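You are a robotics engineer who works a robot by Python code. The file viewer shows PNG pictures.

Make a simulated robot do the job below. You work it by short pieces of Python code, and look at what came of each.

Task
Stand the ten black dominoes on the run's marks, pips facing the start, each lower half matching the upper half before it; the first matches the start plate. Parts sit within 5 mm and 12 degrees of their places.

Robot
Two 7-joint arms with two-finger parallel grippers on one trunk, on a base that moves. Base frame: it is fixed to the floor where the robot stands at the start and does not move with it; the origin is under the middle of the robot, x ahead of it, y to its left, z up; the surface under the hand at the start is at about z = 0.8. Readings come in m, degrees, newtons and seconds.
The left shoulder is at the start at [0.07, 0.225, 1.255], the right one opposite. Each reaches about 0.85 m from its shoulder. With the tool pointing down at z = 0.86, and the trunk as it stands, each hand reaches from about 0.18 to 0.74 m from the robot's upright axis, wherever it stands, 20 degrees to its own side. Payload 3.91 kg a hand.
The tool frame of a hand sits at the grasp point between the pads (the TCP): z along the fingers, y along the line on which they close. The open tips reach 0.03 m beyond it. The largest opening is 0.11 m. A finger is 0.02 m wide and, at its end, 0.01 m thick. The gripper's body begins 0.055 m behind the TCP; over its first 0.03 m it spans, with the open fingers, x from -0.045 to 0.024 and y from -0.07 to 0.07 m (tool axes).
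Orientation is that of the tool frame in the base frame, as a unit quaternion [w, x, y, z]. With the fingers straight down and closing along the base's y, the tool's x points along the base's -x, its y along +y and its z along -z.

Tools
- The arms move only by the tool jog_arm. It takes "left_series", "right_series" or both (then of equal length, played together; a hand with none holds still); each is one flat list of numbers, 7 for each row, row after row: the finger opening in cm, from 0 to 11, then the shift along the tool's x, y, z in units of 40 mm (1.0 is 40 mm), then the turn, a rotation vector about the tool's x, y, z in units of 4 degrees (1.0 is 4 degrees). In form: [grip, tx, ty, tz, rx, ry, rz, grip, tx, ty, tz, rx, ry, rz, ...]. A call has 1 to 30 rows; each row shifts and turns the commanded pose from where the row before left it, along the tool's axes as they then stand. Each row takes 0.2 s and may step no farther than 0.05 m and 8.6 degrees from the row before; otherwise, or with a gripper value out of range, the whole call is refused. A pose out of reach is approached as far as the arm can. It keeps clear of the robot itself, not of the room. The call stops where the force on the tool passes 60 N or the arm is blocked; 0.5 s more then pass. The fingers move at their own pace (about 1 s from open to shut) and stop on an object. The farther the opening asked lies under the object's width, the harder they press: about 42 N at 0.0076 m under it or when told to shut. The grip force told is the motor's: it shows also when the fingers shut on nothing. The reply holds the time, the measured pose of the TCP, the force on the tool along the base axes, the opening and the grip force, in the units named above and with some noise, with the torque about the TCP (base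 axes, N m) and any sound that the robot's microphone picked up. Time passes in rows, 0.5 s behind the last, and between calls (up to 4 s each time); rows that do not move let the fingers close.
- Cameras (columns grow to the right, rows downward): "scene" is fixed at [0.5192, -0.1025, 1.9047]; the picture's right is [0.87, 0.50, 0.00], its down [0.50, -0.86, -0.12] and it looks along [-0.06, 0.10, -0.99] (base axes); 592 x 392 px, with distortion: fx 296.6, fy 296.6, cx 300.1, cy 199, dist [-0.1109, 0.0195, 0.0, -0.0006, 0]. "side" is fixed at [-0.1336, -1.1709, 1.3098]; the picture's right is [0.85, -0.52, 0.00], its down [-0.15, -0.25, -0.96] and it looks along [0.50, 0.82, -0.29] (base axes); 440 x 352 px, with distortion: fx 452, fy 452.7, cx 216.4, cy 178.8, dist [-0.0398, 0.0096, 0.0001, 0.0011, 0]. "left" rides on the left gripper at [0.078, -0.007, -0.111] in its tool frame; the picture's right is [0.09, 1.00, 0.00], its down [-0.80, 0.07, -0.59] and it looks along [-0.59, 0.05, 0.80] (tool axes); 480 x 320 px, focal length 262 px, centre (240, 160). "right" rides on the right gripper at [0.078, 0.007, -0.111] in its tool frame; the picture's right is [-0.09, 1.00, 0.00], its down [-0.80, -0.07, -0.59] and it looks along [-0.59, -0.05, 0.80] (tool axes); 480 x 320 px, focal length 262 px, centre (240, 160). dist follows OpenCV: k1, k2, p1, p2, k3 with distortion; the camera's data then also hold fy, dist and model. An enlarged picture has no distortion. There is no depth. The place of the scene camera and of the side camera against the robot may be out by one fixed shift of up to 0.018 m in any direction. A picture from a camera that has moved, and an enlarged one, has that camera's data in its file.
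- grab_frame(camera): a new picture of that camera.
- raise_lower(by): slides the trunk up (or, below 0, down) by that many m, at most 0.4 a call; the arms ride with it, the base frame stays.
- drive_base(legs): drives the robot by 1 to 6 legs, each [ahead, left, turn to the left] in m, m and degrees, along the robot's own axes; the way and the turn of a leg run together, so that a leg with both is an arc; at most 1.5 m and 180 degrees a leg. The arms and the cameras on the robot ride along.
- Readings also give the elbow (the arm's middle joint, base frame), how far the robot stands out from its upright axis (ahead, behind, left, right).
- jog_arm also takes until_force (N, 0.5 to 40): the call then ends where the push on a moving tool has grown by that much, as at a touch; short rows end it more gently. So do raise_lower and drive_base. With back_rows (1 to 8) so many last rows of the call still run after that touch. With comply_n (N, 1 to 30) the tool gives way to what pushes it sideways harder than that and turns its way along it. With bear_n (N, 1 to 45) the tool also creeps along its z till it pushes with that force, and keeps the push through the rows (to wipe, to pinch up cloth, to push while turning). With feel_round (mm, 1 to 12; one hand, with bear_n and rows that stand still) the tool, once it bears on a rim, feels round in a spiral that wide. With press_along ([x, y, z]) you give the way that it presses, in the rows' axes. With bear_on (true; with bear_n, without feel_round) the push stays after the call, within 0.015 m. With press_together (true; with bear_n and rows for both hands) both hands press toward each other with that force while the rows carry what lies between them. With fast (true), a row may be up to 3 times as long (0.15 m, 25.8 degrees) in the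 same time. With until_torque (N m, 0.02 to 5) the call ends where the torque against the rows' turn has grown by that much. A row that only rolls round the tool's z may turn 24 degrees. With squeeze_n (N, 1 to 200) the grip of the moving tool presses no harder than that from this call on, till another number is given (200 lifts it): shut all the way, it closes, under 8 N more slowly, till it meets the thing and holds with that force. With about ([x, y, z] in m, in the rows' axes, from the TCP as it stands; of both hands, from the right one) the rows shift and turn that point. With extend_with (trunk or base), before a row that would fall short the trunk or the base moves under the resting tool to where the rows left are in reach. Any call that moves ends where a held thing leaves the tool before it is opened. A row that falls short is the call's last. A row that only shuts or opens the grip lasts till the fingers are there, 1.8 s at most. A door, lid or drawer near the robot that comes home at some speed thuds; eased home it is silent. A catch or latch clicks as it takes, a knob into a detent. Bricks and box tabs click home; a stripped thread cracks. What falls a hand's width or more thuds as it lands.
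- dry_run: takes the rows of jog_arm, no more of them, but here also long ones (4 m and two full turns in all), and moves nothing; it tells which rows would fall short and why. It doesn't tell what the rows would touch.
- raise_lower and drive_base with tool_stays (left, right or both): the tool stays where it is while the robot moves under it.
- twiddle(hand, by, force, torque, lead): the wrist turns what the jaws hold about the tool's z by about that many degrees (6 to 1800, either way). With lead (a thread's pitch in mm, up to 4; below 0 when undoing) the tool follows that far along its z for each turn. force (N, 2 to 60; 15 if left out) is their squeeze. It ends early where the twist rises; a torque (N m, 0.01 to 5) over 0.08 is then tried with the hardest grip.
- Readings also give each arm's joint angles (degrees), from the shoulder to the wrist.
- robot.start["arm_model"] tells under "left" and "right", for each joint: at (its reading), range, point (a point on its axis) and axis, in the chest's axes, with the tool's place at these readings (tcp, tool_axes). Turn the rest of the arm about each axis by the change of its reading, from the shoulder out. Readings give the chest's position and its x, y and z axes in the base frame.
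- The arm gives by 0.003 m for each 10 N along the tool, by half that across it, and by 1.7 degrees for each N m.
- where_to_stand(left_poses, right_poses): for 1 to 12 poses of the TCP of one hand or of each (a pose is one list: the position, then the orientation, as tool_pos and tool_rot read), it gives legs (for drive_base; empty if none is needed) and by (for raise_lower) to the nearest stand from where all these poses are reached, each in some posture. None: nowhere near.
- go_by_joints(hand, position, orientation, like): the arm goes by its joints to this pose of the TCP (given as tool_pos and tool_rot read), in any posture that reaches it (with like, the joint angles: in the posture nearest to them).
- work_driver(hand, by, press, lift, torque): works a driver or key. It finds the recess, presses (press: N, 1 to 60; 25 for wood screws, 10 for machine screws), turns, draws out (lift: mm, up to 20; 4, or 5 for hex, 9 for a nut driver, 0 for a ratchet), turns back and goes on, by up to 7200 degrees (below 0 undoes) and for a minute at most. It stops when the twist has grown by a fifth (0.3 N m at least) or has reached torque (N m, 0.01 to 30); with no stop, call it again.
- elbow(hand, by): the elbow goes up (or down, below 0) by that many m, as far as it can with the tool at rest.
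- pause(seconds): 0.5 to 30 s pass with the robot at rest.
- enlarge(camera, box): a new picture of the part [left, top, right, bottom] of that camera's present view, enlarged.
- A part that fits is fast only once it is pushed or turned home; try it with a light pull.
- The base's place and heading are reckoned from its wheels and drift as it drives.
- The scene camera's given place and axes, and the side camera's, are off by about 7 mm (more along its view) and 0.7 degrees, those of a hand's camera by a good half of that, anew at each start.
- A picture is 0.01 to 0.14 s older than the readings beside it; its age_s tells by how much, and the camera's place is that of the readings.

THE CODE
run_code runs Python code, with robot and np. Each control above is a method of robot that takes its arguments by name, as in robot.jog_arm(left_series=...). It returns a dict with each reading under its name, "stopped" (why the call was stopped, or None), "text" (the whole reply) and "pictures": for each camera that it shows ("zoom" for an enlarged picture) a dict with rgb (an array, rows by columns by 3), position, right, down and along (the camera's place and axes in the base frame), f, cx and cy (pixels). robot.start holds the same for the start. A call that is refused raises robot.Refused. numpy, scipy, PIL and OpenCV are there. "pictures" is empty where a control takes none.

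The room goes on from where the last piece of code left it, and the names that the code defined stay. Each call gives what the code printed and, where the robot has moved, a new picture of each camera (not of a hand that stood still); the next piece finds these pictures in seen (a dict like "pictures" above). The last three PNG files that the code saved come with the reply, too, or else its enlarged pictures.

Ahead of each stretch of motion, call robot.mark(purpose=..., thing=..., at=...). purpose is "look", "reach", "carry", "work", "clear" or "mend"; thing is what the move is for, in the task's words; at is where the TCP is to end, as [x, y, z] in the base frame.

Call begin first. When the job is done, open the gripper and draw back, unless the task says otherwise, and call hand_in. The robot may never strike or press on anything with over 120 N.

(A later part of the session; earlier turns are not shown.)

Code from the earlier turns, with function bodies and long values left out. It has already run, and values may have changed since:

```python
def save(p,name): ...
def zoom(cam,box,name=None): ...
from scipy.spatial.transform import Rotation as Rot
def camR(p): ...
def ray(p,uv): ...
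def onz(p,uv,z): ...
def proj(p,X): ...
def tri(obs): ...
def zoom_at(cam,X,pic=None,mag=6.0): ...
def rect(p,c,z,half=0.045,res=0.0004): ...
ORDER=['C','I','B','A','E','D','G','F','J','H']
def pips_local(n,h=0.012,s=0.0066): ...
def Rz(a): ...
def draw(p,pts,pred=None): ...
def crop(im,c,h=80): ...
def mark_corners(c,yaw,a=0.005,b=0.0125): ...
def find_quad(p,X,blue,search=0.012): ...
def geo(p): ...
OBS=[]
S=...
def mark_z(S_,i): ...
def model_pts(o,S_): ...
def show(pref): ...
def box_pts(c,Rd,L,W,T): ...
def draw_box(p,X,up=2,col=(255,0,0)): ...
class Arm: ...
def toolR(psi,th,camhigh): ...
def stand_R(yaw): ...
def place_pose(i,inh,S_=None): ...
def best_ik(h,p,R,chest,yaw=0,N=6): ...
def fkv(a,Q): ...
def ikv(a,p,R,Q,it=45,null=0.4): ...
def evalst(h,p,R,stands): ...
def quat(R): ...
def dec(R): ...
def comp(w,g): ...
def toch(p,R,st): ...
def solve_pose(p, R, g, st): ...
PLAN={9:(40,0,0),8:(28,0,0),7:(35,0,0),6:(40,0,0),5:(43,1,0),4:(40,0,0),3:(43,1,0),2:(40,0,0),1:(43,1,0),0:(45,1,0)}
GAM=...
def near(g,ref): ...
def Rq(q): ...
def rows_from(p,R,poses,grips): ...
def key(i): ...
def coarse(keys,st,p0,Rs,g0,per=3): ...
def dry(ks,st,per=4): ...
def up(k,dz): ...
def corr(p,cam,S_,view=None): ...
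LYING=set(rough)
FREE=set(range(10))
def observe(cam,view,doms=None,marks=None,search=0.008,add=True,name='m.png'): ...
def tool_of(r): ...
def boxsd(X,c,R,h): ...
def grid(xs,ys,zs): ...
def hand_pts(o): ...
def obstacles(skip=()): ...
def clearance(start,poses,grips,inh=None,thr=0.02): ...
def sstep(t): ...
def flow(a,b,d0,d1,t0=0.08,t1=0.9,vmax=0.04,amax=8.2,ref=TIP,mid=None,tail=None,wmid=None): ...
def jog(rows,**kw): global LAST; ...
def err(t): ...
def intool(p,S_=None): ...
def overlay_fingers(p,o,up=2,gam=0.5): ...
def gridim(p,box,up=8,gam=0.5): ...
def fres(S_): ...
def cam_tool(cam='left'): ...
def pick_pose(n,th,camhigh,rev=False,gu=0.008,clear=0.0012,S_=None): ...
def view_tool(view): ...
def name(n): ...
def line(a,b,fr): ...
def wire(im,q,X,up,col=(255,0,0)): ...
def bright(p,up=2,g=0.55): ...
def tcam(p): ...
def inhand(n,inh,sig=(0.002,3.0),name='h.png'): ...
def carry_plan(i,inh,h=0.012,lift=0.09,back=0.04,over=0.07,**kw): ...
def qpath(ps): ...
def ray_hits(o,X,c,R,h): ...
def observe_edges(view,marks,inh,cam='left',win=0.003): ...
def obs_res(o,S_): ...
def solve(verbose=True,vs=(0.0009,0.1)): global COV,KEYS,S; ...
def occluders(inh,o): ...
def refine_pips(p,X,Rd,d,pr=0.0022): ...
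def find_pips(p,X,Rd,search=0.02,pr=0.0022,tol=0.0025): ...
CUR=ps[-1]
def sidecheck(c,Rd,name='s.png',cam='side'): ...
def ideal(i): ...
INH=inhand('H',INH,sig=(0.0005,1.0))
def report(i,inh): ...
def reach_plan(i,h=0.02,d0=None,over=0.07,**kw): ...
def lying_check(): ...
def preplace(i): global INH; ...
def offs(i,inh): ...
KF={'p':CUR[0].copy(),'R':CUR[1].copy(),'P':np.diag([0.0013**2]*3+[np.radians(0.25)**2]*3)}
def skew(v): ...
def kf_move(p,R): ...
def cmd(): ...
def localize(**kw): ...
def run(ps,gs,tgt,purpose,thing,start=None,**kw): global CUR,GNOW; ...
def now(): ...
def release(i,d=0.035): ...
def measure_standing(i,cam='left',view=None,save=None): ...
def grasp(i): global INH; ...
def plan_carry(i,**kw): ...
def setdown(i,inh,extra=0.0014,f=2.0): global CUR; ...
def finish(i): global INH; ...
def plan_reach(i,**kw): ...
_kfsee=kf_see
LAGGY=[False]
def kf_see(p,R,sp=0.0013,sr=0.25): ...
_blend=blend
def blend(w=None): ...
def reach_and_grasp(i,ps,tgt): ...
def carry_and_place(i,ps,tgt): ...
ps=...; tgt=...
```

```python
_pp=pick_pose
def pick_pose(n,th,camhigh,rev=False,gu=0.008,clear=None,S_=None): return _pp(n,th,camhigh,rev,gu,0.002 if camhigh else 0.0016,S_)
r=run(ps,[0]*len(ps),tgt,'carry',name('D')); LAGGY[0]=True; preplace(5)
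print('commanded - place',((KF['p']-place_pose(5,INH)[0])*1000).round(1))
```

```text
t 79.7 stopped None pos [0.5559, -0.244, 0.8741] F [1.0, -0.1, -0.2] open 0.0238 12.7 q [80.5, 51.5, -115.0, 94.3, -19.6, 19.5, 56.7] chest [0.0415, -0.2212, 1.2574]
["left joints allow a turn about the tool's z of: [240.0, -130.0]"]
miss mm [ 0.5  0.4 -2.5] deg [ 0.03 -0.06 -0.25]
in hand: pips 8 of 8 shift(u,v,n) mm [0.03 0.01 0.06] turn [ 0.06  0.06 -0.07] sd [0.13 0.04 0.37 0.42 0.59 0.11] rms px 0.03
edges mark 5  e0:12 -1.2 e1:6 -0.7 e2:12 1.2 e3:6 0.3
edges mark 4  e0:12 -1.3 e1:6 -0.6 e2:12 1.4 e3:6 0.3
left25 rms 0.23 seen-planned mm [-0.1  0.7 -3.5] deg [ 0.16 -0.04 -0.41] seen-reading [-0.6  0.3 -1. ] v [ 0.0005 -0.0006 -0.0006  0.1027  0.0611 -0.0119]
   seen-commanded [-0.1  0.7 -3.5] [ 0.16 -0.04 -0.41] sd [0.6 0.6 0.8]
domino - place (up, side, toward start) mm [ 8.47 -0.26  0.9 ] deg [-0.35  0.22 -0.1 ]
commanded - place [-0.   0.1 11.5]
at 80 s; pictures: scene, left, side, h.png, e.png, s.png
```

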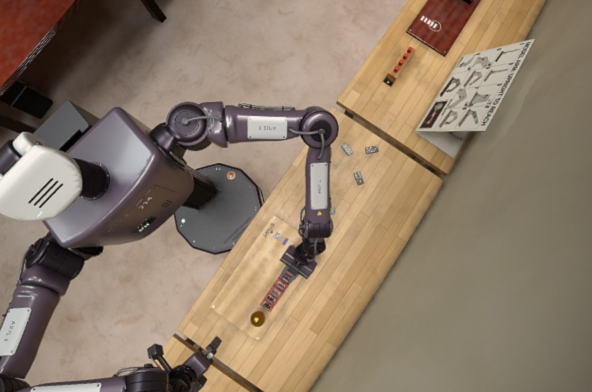

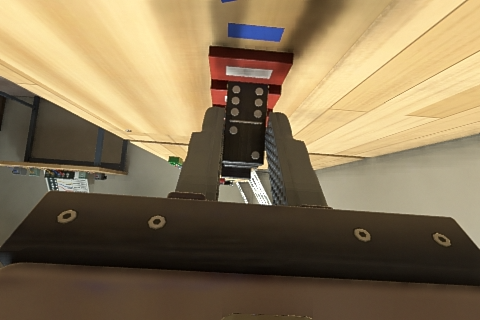

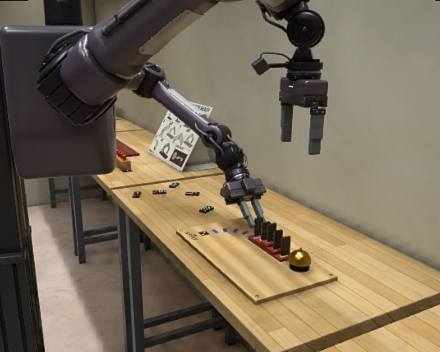

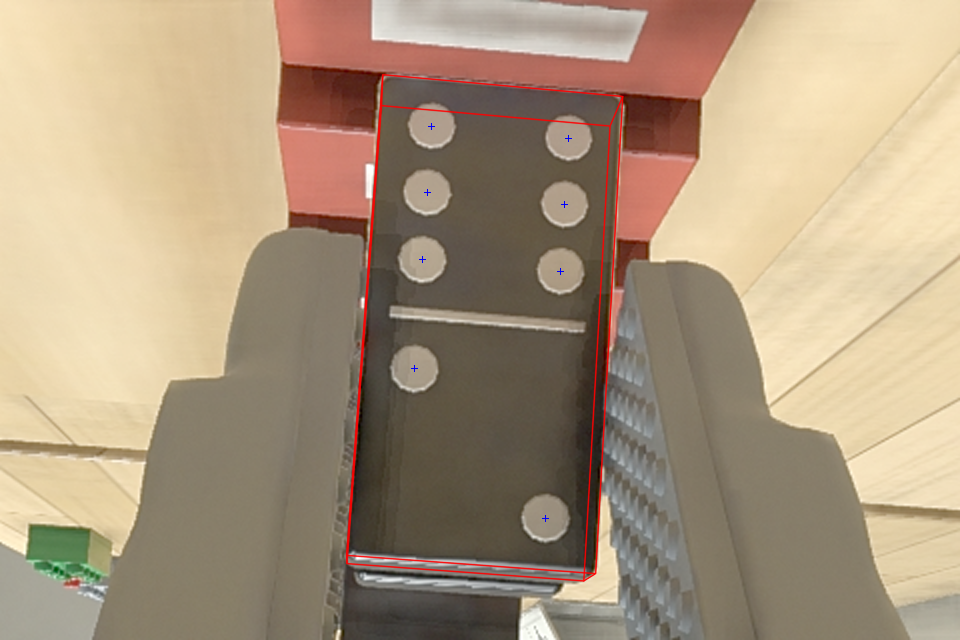

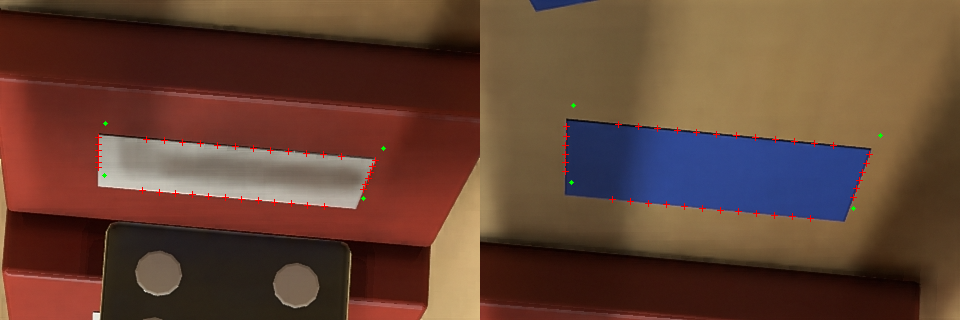

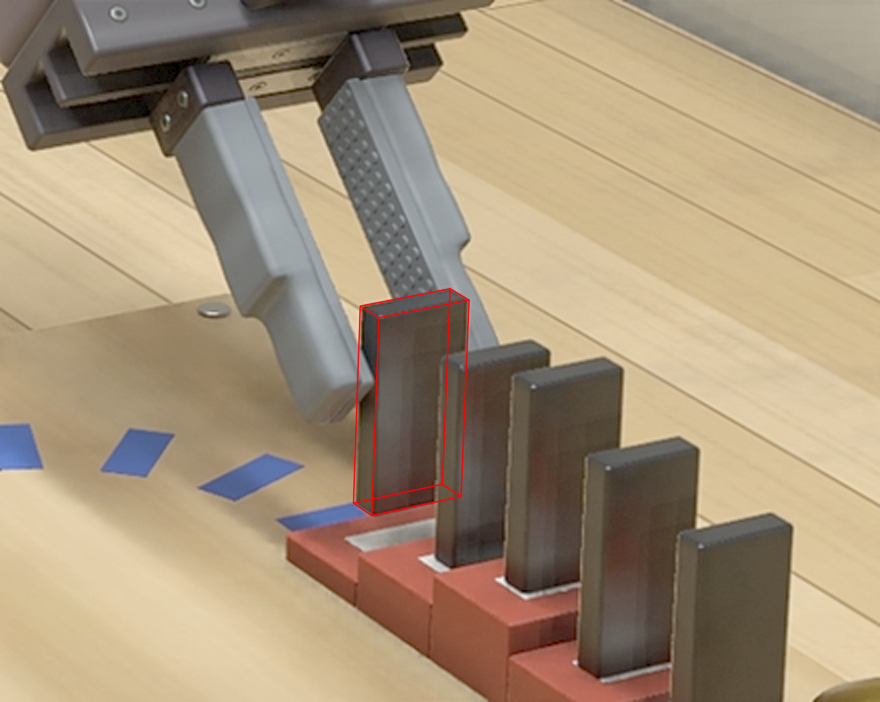

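```python
def setdown(i,inh,f=2.0):
    global CUR
    p2,R2=place_pose(i,inh); st=blend(); d=p2-st[0]; rv=Rot.from_matrix(st[1].T@R2).as_rotvec()
    Hs=sorted([CUR[0][2]-p2[2],KF['p'][2]-p2[2]]); a=Hs[0]-0.0014
    dz=[a*0.45,a*0.82,a]+list(np.arange(a+0.0008,Hs[1]+0.0026,0.0008)); fr=[0.6,1]+[1]*(len(dz)-2)
    ps=[(np.r_[st[0][:2]+d[:2]*s,st[0][2]-h],st[1]@Rot.from_rotvec(rv*s).as_matrix()) for h,s in zip(dz,fr)]
    rows=rows_from(*st,ps,[0]*len(ps))
    robot.mark(purpose='carry',thing=name(ORDER[i]),at=[round(float(v),4) for v in p2])
    r=jog(rows,until_force=f); err((p2,R2))
    M=KF['R']@st[1].T; kf_move(KF['p']+M@(ps[-1][0]-st[0]),M@ps[-1][1]); CUR=(p2,R2)
    if r['stopped']: KF['p'][2]=p2[2]; KF['P'][2,2]+=0.002**2
    return r
if finish(5): ps,tgt=plan_reach(4)
```

```text
t 81.8 stopped stopped in row 8 (left hand): the force on the tool changed by as much as was asked; the commanded pose now lies on the row's line, as far along as the tool got pos [0.5558, -0.2455, 0.8662] F [0.3, 0.3, -0.5] open 0.0238 12.5 q [79.4, 50.6, -114.9, 93.0, -19.0, 19.7, 56.3] chest [0.0415, -0.2213, 1.2574]
["left joints allow a turn about the tool's z of: [240.0, -130.0]", "stopped in row 8 (left hand): the force on the tool changed by as much as was asked; the commanded pose now lies on the row's line, as far along as the tool got"]
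miss mm [ 0.5 -1.   1.6] deg [ 0.08 -0.13 -0.19]
in hand: pips 8 of 8 shift(u,v,n) mm [0.01 0.   0.04] turn [ 0.07 -0.06 -0.01] sd [0.11 0.04 0.33 0.42 0.55 0.11] rms px 0.04
edges mark 5  e1:7 -0.2 e2:12 -0.4 e3:2 0.3
edges mark 4  e0:12 0.4 e1:7 -0.2 e2:12 -0.5 e3:7 0.3
edges mark 3  e0:12 0.5 e1:6 0.0 e3:0 0.0
left26 rms 0.27 seen-planned mm [ 0.8 -0.4  0.5] deg [ 0.13 -0.08 -0.32] seen-reading [ 0.3  0.6 -1.1] v [ 0.0001  0.0003  0.0002  0.0128 -0.0148  0.0408]
   seen-commanded [ 0.8 -0.2  0.5] [ 0.16 -0.09 -0.4 ] sd [0.6 0.6 1.1]
domino - place (up, side, toward start) mm [ 0.46  0.73 -0.24] deg [-0.25  0.07 -0.08]
finger-st5 9.9@0
t 83.7 stopped None pos [0.5587, -0.2189, 0.8889] F [0.5, 0.4, 0.5] open 0.0437 0.1 q [82.5, 56.1, -114.7, 96.5, -22.1, 21.7, 55.1] chest [0.0413, -0.2209, 1.2574]
["left joints allow a turn about the tool's z of: [240.0, -130.0]"]
miss mm [ 1.5 -0.4  0.9] deg [ 0.1  -0.13 -0.23]
mark:4 n4 off [1.4 0.6] shape 0.09 
left27 rms 0.20 seen-planned mm [0.5 0.8 0.5] deg [ 0.13 -0.03 -0.36] seen-reading [-1.   1.2 -0.4] v [-0.0012 -0.0006  0.0004  0.0517 -0.0349 -0.    ]
   seen-commanded [0.5 0.8 0.5] [ 0.13 -0.03 -0.36] sd [0.6 0.5 0.9]
standing 5 the 6-2 domino pips 8 side 0.2 mm, toward start -1.0 mm, turn 0.2 deg, rms 0.40
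lying, off by mm: {'A': [0.2], 'B': [0.2, 0.1], 'C': [0.1], 'E': [0.2, 0.1], 'I': [0.1]}
15 finger-lyE 16.3@14; finger-table 20.6@14; finger-st5 25.7@0
every row is in reach
at 84 s; pictures: scene, left, side, m.png, h.png, s.png
```

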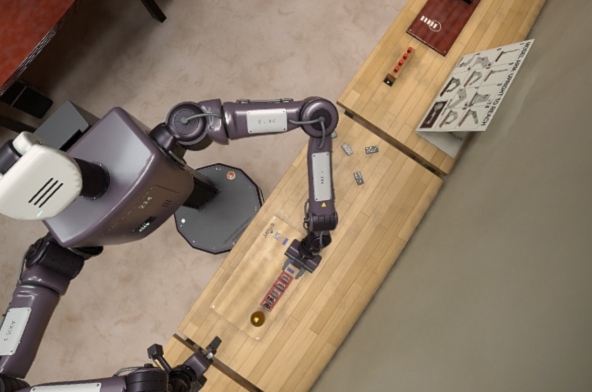

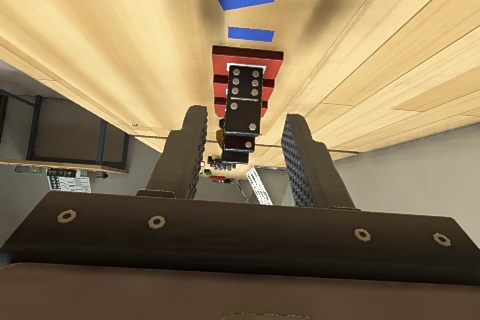

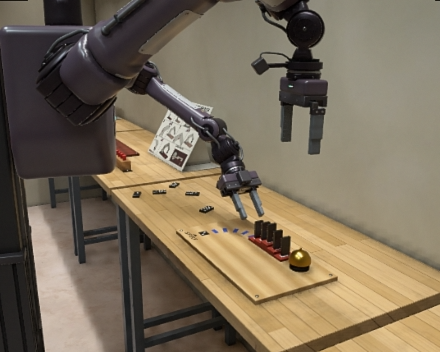

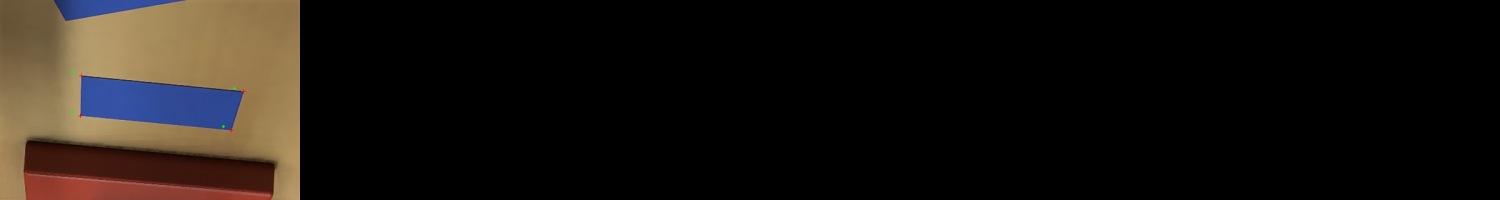

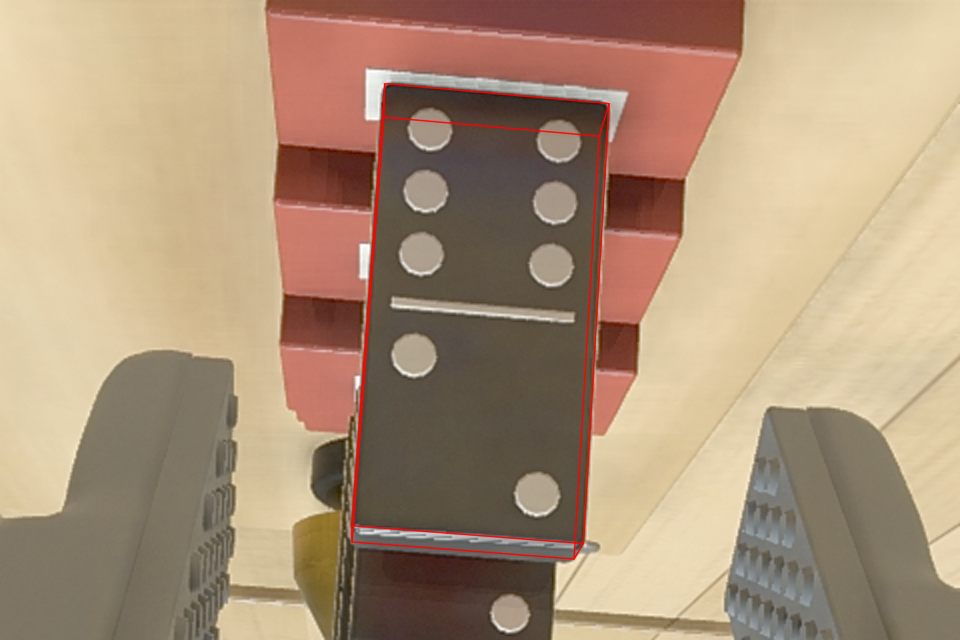

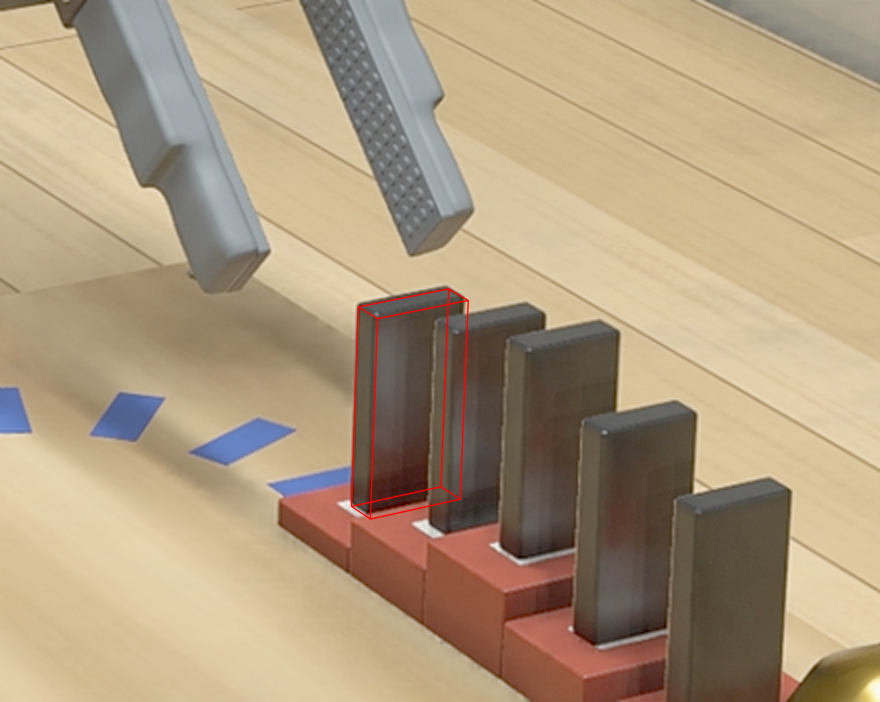

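```python
PLAN[4]=(43,1,0); GAM[4]=(-219,-94)
ps,tgt=reach_plan(4); print(len(ps),clearance(cmd(),ps,[4.4]*len(ps),thr=0.035)); print(qpath(ps)[[0,len(ps)//2,-1]].round(0))
t=robot.dry_run(left_series=rows_from(*cmd(),ps+[key(4)[0][:2]],[4.4]*(len(ps)+1)))['text']; print(t)
def min_clear(ps,o,inh=None,skip=('table','board','ly','step')):
    s=clearance(cmd(),ps,[o]*len(ps),inh,thr=0.05)
    v=[float(x.split()[1].split('@')[0]) for x in s.split('; ') if x and not x.split()[0].split('-')[1].startswith(skip)]
    return min(v) if v else 50
if t.startswith('every') and min_clear(ps,4.4)>20 and reach_and_grasp(4,ps,tgt): ps,tgt=plan_carry(4)
```

```text
22 finger-lyE 16.6@21; finger-table 21.1@21; finger-st5 25.7@0
[[  78.   58. -108.   96.  -26.   22.   52.    0.]
 [  58.   91.  -84.  104.  -31.   17.  -46.    0.]
 [  31.   93.  -81.   83.    0.   26. -107.    0.]]
every row is in reach
t 88.6 stopped None pos [0.5821, 0.2048, 0.8494] F [-0.7, 0.0, -0.6] open 0.0437 0.0 q [81.5, 95.4, -126.5, 84.7, -6.1, 25.5, -112.3] chest [0.0421, -0.2195, 1.2586]
["left joints allow a turn about the tool's z of: [60.0, -280.0]"]
miss mm [-4.8  0.2 -0.6] deg [-0.16  0.27 -0.09]
dom:E n7 off [ 0.8 -0.5] shape 0.03 
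dom:I n9 off [ 1.1 -0.5] shape 0.05 
left28 rms 0.03 seen-planned mm [-3.5 -0.2  0.2] deg [-0.05  0.25 -0.18] seen-reading [ 1.3 -0.4  0.8] v [-0.0006  0.0004  0.0003  0.0262 -0.0224 -0.0188]
   seen-commanded [-3.5 -0.2  0.2] [-0.05  0.25 -0.18] sd [0.7 0.6 0.9]
to go [  3.5   0.1 -20.1]
t 91.7 stopped None pos [0.5876, 0.2061, 0.8295] F [0.4, 0.9, 2.0] open 0.0235 11.9 q [78.9, 91.3, -129.7, 81.4, 1.3, 25.4, -108.3] chest [0.042, -0.2196, 1.2586]
["left joints allow a turn about the tool's z of: [60.0, -280.0]"]
miss mm [ 0.7  1.6 -0.6] deg [ 0.09 -0.05  0.3 ]
nothing seen
prior shift (u,v,n) [ 0. -0.  0.]
in hand: pips 7 of 7 shift(u,v,n) mm [-0.22  0.1  -0.18] turn [-0.06 -0.07 -0.16] sd [0.1  0.06 0.35 0.47 0.43 0.13] rms px 0.05
22 held-table 2.9@0; finger-table 4.4@0; held-board 12.0@21; held-step5 12.2@21; held-st5 22.2@21; finger-st5 23.7@21
at place: held-board 0.0@0; held-step5 11.1@0; held-table 11.4@0; finger-board 17.2@0
every row is in reach
at 92 s; pictures: scene, left, side, m.png, h.png
```

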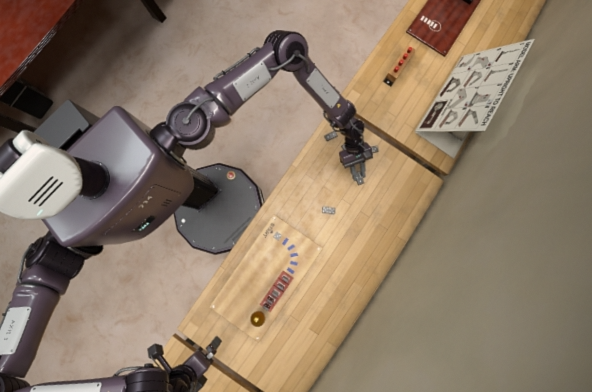

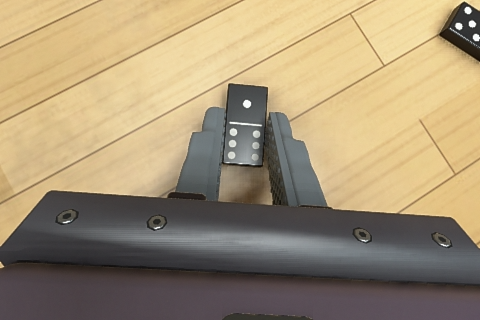

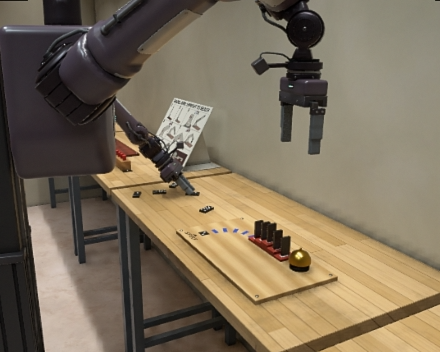

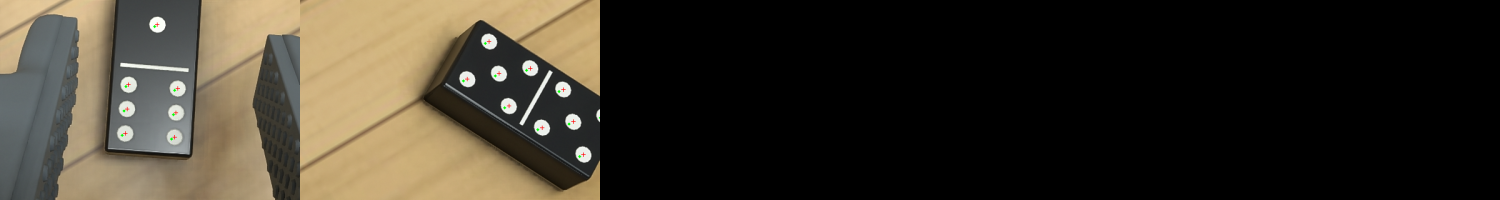

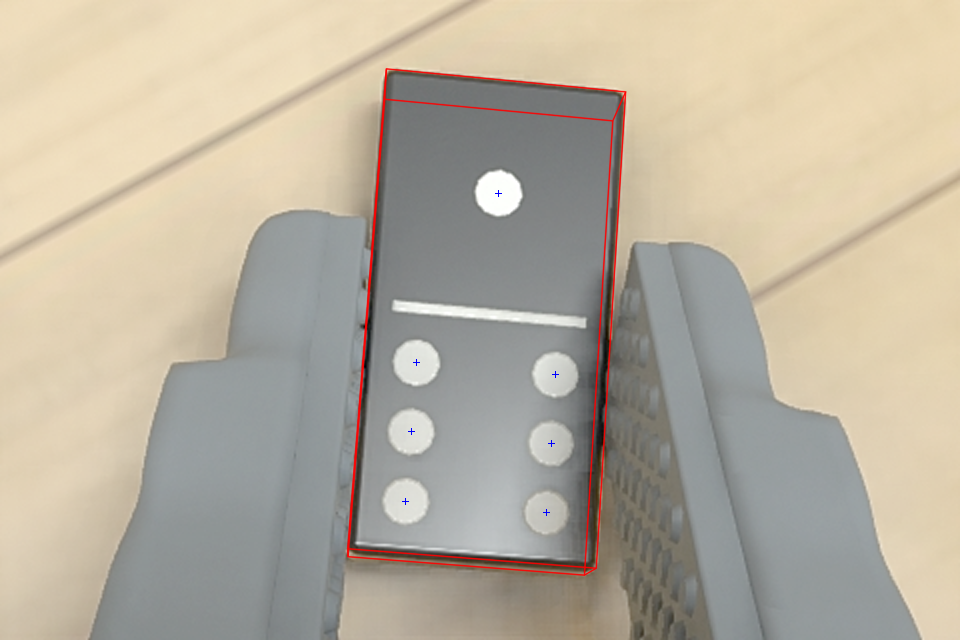

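```python
def carry_and_place(i,ps,tgt):
    r=run(ps,[0]*len(ps),tgt,'carry',name(ORDER[i]))
    if r is None or r['stopped'] or not 0.021<r['left_opening']<0.026: return False
    old=INH; LAGGY[0]=True; nv=len(OBS); preplace(i); d,a=offs(i,INH)
    print('commanded - place',((KF['p']-place_pose(i,INH)[0])*1000).round(1))
    if len(OBS)==nv or np.hypot(d[1],d[2])>5 or not 6<d[0]<17 or np.abs(a).max()>2 or np.linalg.norm(old[0]-INH[0])>0.0012: print('NOT SET DOWN'); return False
    return finish(i)
if carry_and_place(4,ps,tgt): ps,tgt=plan_reach(3); print(qpath(ps)[[0,len(ps)//2,-1]].round(0))
```

```text
t 96.4 stopped None pos [0.5573, -0.2156, 0.8689] F [-0.3, -0.1, 0.3] open 0.0235 11.9 q [72.4, 56.5, -103.7, 93.9, -27.2, 20.6, 50.1] chest [0.0429, -0.2217, 1.2564]
["left joints allow a turn about the tool's z of: [240.0, -130.0]"]
miss mm [-0.1 -2.4  0.2] deg [ 0.07  0.15 -0.07]
in hand: pips 7 of 7 shift(u,v,n) mm [ 0.02 -0.04 -0.05] turn [ 0.    0.16 -0.04] sd [0.12 0.06 0.35 0.47 0.7  0.13] rms px 0.04
edges mark 4  e0:12 -0.0 e1:7 -0.6 e2:12 -0.1 e3:7 0.6
edges mark 3  e0:12 0.1 e1:7 -0.5 e2:12 -0.2 e3:7 0.5
left30 rms 0.28 seen-planned mm [ 0.1 -1.3  0.4] deg [ 0.1   0.19 -0.1 ] seen-reading [0.3 1.1 0.2] v [0.0005 0.0001 0.0001 0.0093 0.0085 0.0534]
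   seen-commanded [ 0.1 -1.3  0.4] [ 0.1   0.19 -0.1 ] sd [0.6 0.6 0.8]
domino - place (up, side, toward start) mm [12.39  0.09 -1.29] deg [-0.1   0.25  0.16]
commanded - place [-0.  -0.2 12.1]
t 98.6 stopped stopped in row 8 (left hand): the force on the tool changed by as much as was asked; the commanded pose now lies on the row's line, as far along as the tool got pos [0.5563, -0.2118, 0.8576] F [-0.4, 0.3, 0.0] open 0.0235 12.2 q [70.8, 56.0, -103.8, 92.5, -26.0, 20.9, 49.0] chest [0.043, -0.2218, 1.2564]
["left joints allow a turn about the tool's z of: [240.0, -140.0]", "stopped in row 8 (left hand): the force on the tool changed by as much as was asked; the commanded pose now lies on the row's line, as far along as the tool got"]
miss mm [-1.2  1.3  1. ] deg [-0.03 -0.   -0.11]
in hand: pips 7 of 7 shift(u,v,n) mm [-0.03  0.01 -0.04] turn [-0.03  0.1  -0.01] sd [0.11 0.05 0.31 0.47 0.68 0.13] rms px 0.03
edges mark 4  e1:3 -0.7 e2:12 -0.3 e3:7 0.7
edges mark 3  e0:12 0.3 e1:7 -0.3 e2:12 -0.5 e3:7 0.4
edges mark 2  e0:12 0.7 e1:7 -0.1 e2:12 -0.8 e3:7 -0.0
left31 rms 0.28 seen-planned mm [-0.4  0.7  0.5] deg [-0.11  0.   -0.07] seen-reading [ 0.8 -0.6 -0.5] v [0.0004 0.0001 0.0007 0.0242 0.0717 0.0639]
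   seen-commanded [-0.4  0.5  0.5] [-0.09  0.04 -0.09] sd [0.6 0.6 1.1]
domino - place (up, side, toward start) mm [ 0.49 -0.46  0.61] deg [-0.1  -0.01 -0.01]
finger-st4 9.9@2
t 100.7 stopped None pos [0.5601, -0.1856, 0.8799] F [-0.1, -0.4, 0.4] open 0.0437 0.1 q [73.2, 60.9, -103.1, 95.2, -29.1, 23.2, 48.1] chest [0.0426, -0.2214, 1.2564]
["left joints allow a turn about the tool's z of: [230.0, -130.0]"]
miss mm [ 1.   1.  -0.2] deg [-0.03 -0.02  0.17]
mark:3 n4 off [-0.5  1. ] shape 0.03 
left32 rms 0.15 seen-planned mm [0.9 0.4 0.3] deg [-0.02  0.14 -0.07] seen-reading [-0.1 -0.6  0.4] v [ 0.0004 -0.0008  0.0002  0.0608 -0.0102  0.0324]
   seen-commanded [0.9 0.4 0.3] [-0.02  0.14 -0.07] sd [0.6 0.5 0.9]
standing 4 the 1-6 domino pips 7 side -0.3 mm, toward start -0.9 mm, turn 0.5 deg, rms 0.30
lying, off by mm: {'A': [0.2], 'B': [0.2, 0.1], 'C': [0.1], 'I': [0.1]}
17 finger-lyA 16.6@16; finger-table 21.1@16; finger-st4 26.8@0
every row is in reach
[[ 71.  62. -99.  95. -32.  24.  46.   0.]
 [ 66.  94. -84. 124. -66. -18.  22.   0.]
 [ 28. 103. -87. 119. -22. -56. -14.   0.]]
at 101 s; pictures: scene, left, side, m.png, h.png, s.png
```

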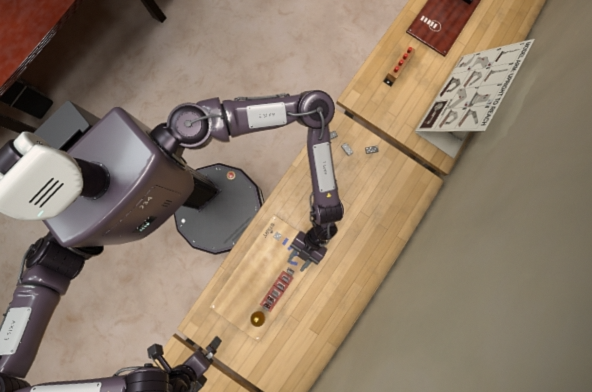

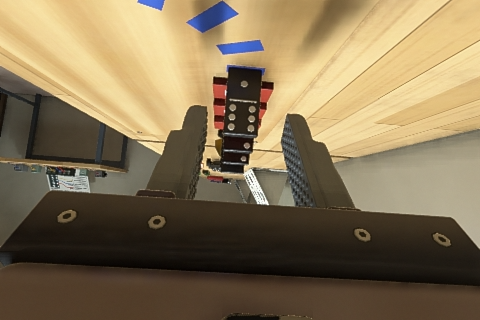

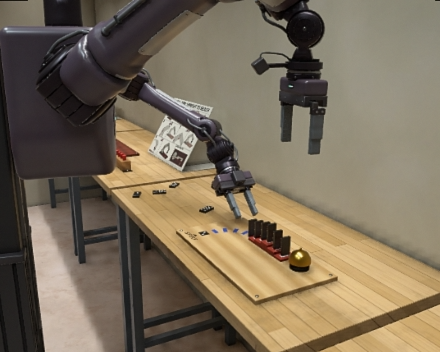

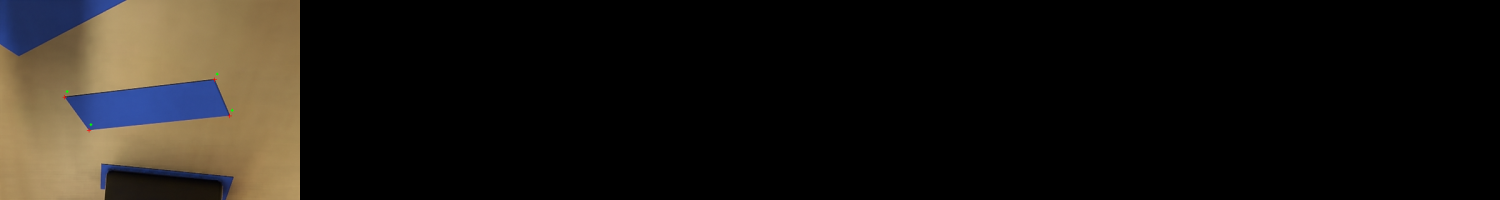

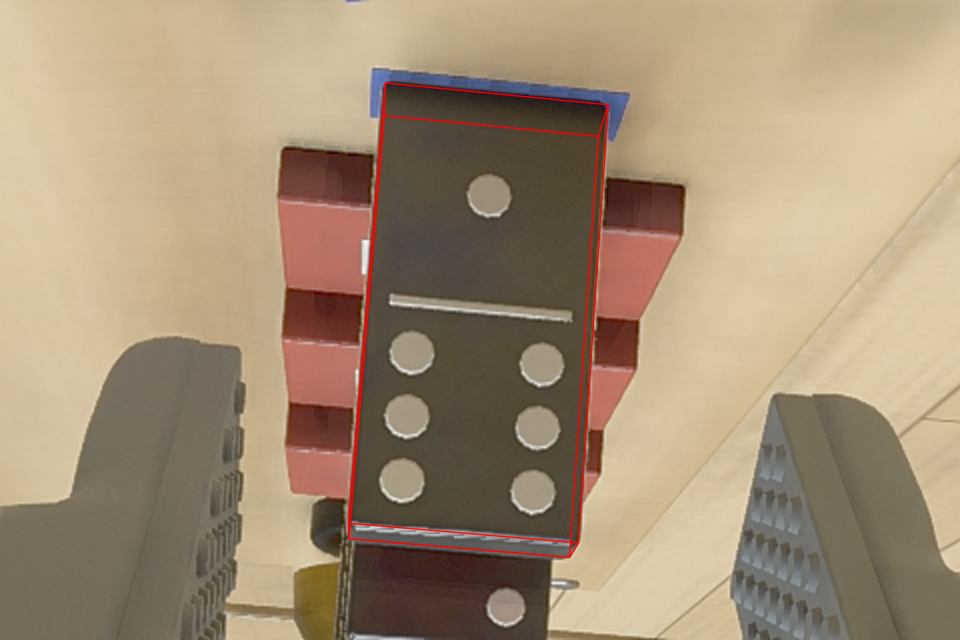

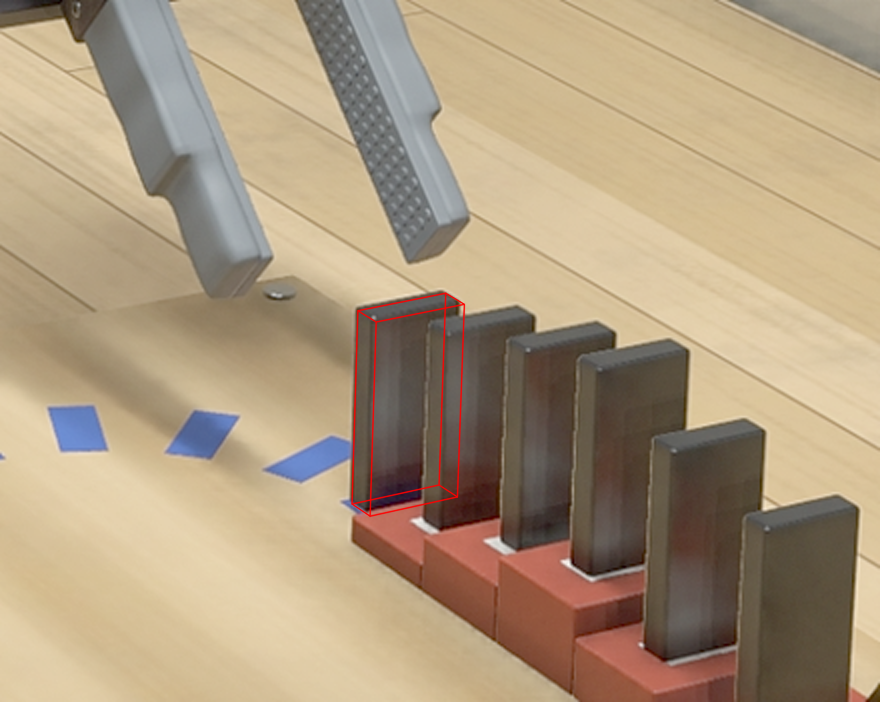

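```python
if reach_and_grasp(3,ps,tgt): ps,tgt=plan_carry(3)
```

```text
t 104.6 stopped None pos [0.4145, 0.2675, 0.8511] F [-0.3, 0.5, 0.1] open 0.0437 0.1 q [64.8, 107.3, -119.3, 119.7, -19.2, -57.1, -27.1] chest [0.0403, -0.2199, 1.258]
["left joints allow a turn about the tool's z of: [160.0, -240.0]"]
miss mm [-0.7  2.7  1. ] deg [-0.02  0.16 -0.17]
dom:A n2 off [0.2 0.1] shape 0.01 
dom:B n6 off [-0.   0.1] shape 0.05 
left33 rms 0.04 seen-planned mm [-1.2  0.9  0.7] deg [-0.02  0.4   0.  ] seen-reading [-0.5 -1.7 -0.2] v [-0.0002 -0.     -0.0003 -0.0093  0.025   0.028 ]
   seen-commanded [-1.2  0.9  0.7] [-0.02  0.4   0.  ] sd [0.7 0.6 0.9]
to go [  1.2  -1.  -20.7]
t 107.1 stopped None pos [0.4141, 0.2648, 0.8295] F [-0.4, 0.0, 1.0] open 0.0234 13.1 q [64.4, 103.7, -122.4, 117.2, -15.3, -57.5, -26.7] chest [0.0412, -0.2198, 1.2554]
["left joints allow a turn about the tool's z of: [150.0, -220.0]"]
miss mm [-1.1  0.1 -0.6] deg [-0.35  0.05  0.12]
dom:B n6 off [ 0.3 -0.7] shape 0.05 
left34 rms 0.05 seen-planned mm [-1.5 -0.9 -0.1] deg [-0.27  0.12  0.19] seen-reading [-0.5 -1.   0.5] v [-0.0004  0.0006 -0.0003  0.0029 -0.0026  0.0678]
   seen-commanded [-1.8 -0.7 -0. ] [-0.27  0.2   0.19] sd [0.7 0.6 0.8]
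prior shift (u,v,n) [-1.72 -0.    0.25]
in hand: pips 2 of 2 shift(u,v,n) mm [0.31 0.05 0.03] turn [-0.01  0.06 -0.02] sd [0.14 0.07 0.44 0.5  0.46 0.21] rms px 0.03
18 held-table 3.0@0; finger-table 4.2@0; held-board 12.0@17; held-st4 17.7@17; finger-st4 18.6@17
at place: held-board 0.0@0; held-table 11.4@0; held-st4 17.7@0; finger-board 18.4@0; finger-st4 19.7@0
every row is in reach
at 107 s; pictures: scene, left, side, m.png, h.png
```

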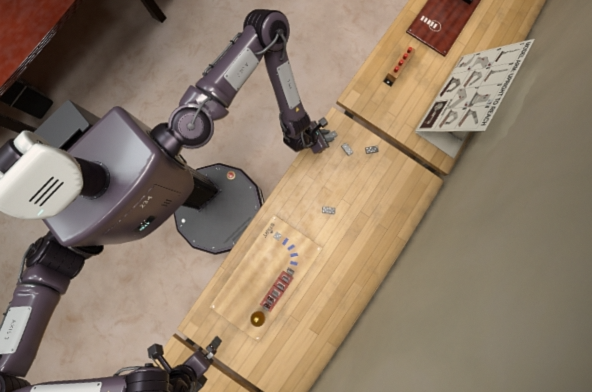

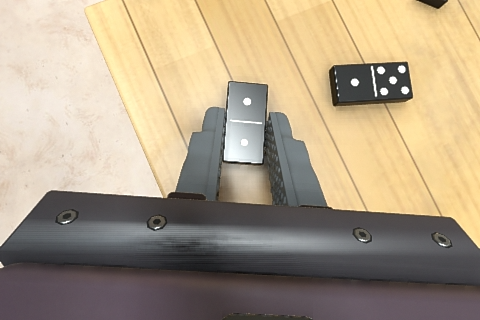

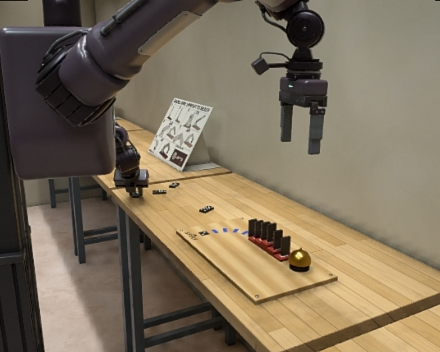

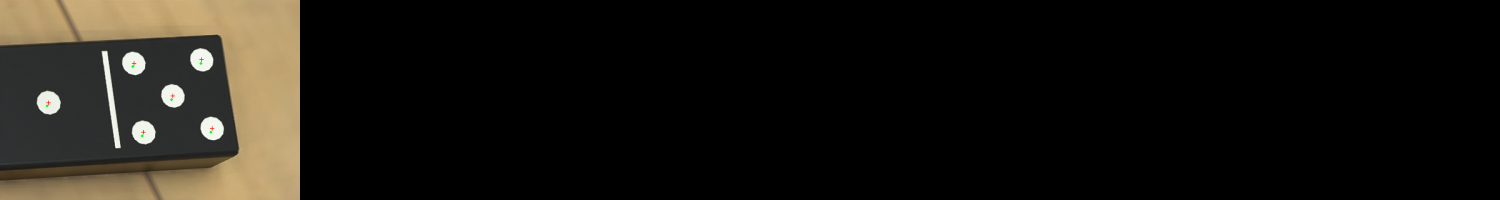

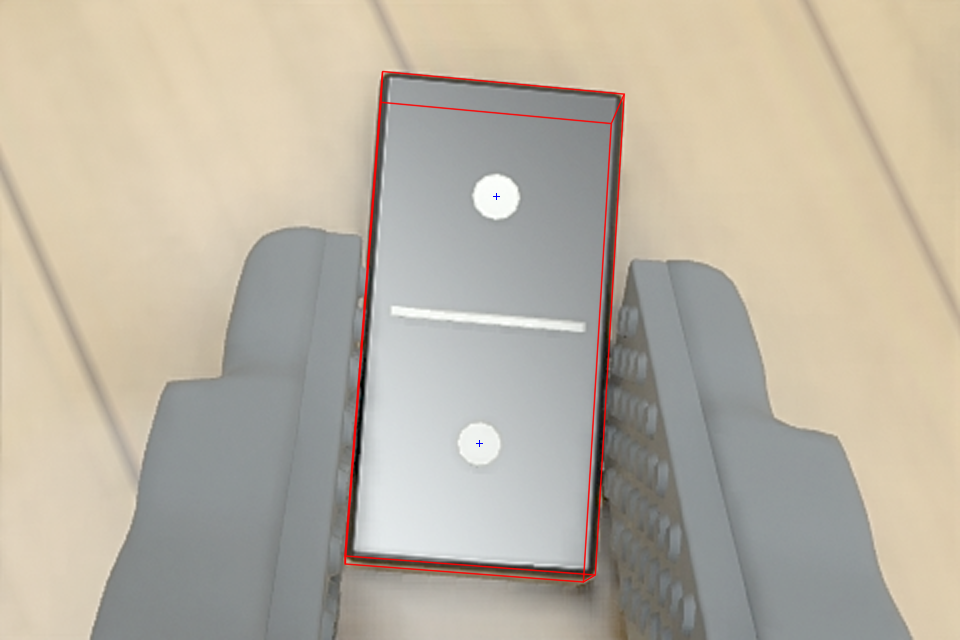

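```python
if carry_and_place(3,ps,tgt):
    lying_check()
    for pl,ga in(((40,0,0),(-23,-229)),((43,1,0),(-203,-49))):
        PLAN[2]=pl; GAM[2]=ga; ps,tgt=reach_plan(2); k,k2=key(2); inh=pick_pose('B',*pl)[2]
        ps2=flow(k,up(k2,0.012),np.array([0,0,0.11]),np.array([0,0.03,0.09]),ref=inh[0],t0=0.01,t1=0.93,amax=8.45)
        ps3=flow(up(k2,0.023),up(key(1)[0],0.02),np.array([-.04,.04,0.05]),np.array([0,0,0.07]),t0=0.02,t1=0.92,amax=8.4)
        print(pl,len(ps),len(ps2),len(ps3),clearance(cmd(),ps,[4.4]*len(ps),thr=0.03))
```

```text
t 111.0 stopped None pos [0.5412, -0.1841, 0.8689] F [-0.5, -0.2, -0.2] open 0.0234 12.9 q [75.5, 66.3, -115.2, 108.5, -10.2, 1.4, 64.9] chest [0.0423, -0.2218, 1.2578]
["left joints allow a turn about the tool's z of: [240.0, -110.0]"]
miss mm [-2.5  0.9 -0.9] deg [ 0.09 -0.17  0.02]
in hand: pips 2 of 2 shift(u,v,n) mm [ 0.09 -0.02  0.05] turn [-0.    0.25 -0.02] sd [0.2  0.07 0.58 0.5  0.98 0.21] rms px 0.02
edges mark 3  e0:12 1.5 e1:5 -0.1 e2:12 -1.7 e3:6 0.5
edges mark 2  e0:12 1.6 e1:7 0.9 e2:12 -1.8 e3:6 -0.8
edges mark 1  e0:10 1.4 e1:7 1.3 e2:2 -1.5
left35 rms 0.33 seen-planned mm [-2.9  0.3 -0.3] deg [ 0.14  0.   -0.16] seen-reading [-0.4 -0.6  0.6] v [-0.0001  0.0011  0.0007 -0.061   0.0057  0.0079]
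   seen-commanded [-2.9  0.3 -0.3] [ 0.14  0.   -0.16] sd [0.6 0.6 0.7]
domino - place (up, side, toward start) mm [11.77 -2.76  1.3 ] deg [-0.16  0.38 -0.05]
commanded - place [-0.3 -0.1 12.2]
t 112.9 stopped stopped in row 7 (left hand): the force on the tool changed by as much as was asked; the commanded pose now lies on the row's line, as far along as the tool got pos [0.5427, -0.1841, 0.8583] F [0.7, -0.3, 0.1] open 0.0234 12.7 q [73.7, 65.2, -115.2, 106.4, -8.2, 2.2, 64.0] chest [0.0423, -0.2219, 1.2578]
["left joints allow a turn about the tool's z of: [240.0, -110.0]", "stopped in row 7 (left hand): the force on the tool changed by as much as was asked; the commanded pose now lies on the row's line, as far along as the tool got"]
miss mm [-1.   0.8  0.8] deg [-0.15 -0.33  0.08]
in hand: pips 2 of 2 shift(u,v,n) mm [ 0.    0.01 -0.01] turn [-0.   -0.05 -0.01] sd [0.15 0.07 0.44 0.5  0.89 0.21] rms px 0.01
edges mark 3  e1:7 -0.3 e2:12 0.5 e3:6 0.0
edges mark 2  e0:12 -0.5 e1:7 -0.5 e2:12 0.4 e3:7 0.4
edges mark 1  e0:12 -0.2 e1:7 -0.5 e2:12 0.1 e3:7 0.5
left36 rms 0.26 seen-planned mm [-0.2  0.7  0.4] deg [-0.12 -0.22 -0.15] seen-reading [ 0.9 -0.1 -0.3] v [ 0.0002 -0.0005  0.0003  0.0146  0.0399 -0.0235]
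   seen-commanded [-0.7  0.8  0.4] [-0.1  -0.22 -0.18] sd [0.6 0.5 1.1]
domino - place (up, side, toward start) mm [0.49 0.08 0.67] deg [-0.15 -0.24 -0.18]
finger-st3 9.6@0
t 115.0 stopped None pos [0.5388, -0.1593, 0.8806] F [0.6, 0.9, -0.2] open 0.0435 0.1 q [76.0, 71.9, -114.6, 110.8, -11.5, 4.1, 62.6] chest [0.0423, -0.2218, 1.2578]
["left joints allow a turn about the tool's z of: [240.0, -110.0]"]
miss mm [ 2.9  0.6 -0.4] deg [-0.08 -0.08 -0.02]
mark:2 n4 off [-0.4  0.5] shape 0.08 
left37 rms 0.10 seen-planned mm [ 1.5  1.  -0.5] deg [-0.04 -0.05 -0.21] seen-reading [-1.4  0.4 -0.2] v [ 0.0004 -0.0001 -0.0007  0.0081  0.0182 -0.0375]
   seen-commanded [ 1.5  1.  -0.5] [-0.04 -0.05 -0.21] sd [0.5 0.5 0.9]
standing 3 the 1-1 domino pips 2 side 0.1 mm, toward start -0.6 mm, turn 0.0 deg, rms 0.22
lying, off by mm: {'B': [0.2, 0.1], 'C': [0.1], 'I': [0.1, 0.1]}
(40, 0, 0) 15 28 13 finger-lyB 16.3@14; finger-table 20.6@14; finger-st3 26.3@0
(43, 1, 0) 22 24 20 finger-lyB 16.6@21; finger-table 21.1@21; finger-st3 26.3@0
at 115 s; pictures: scene, left, side, m.png, h.png, s.png
```

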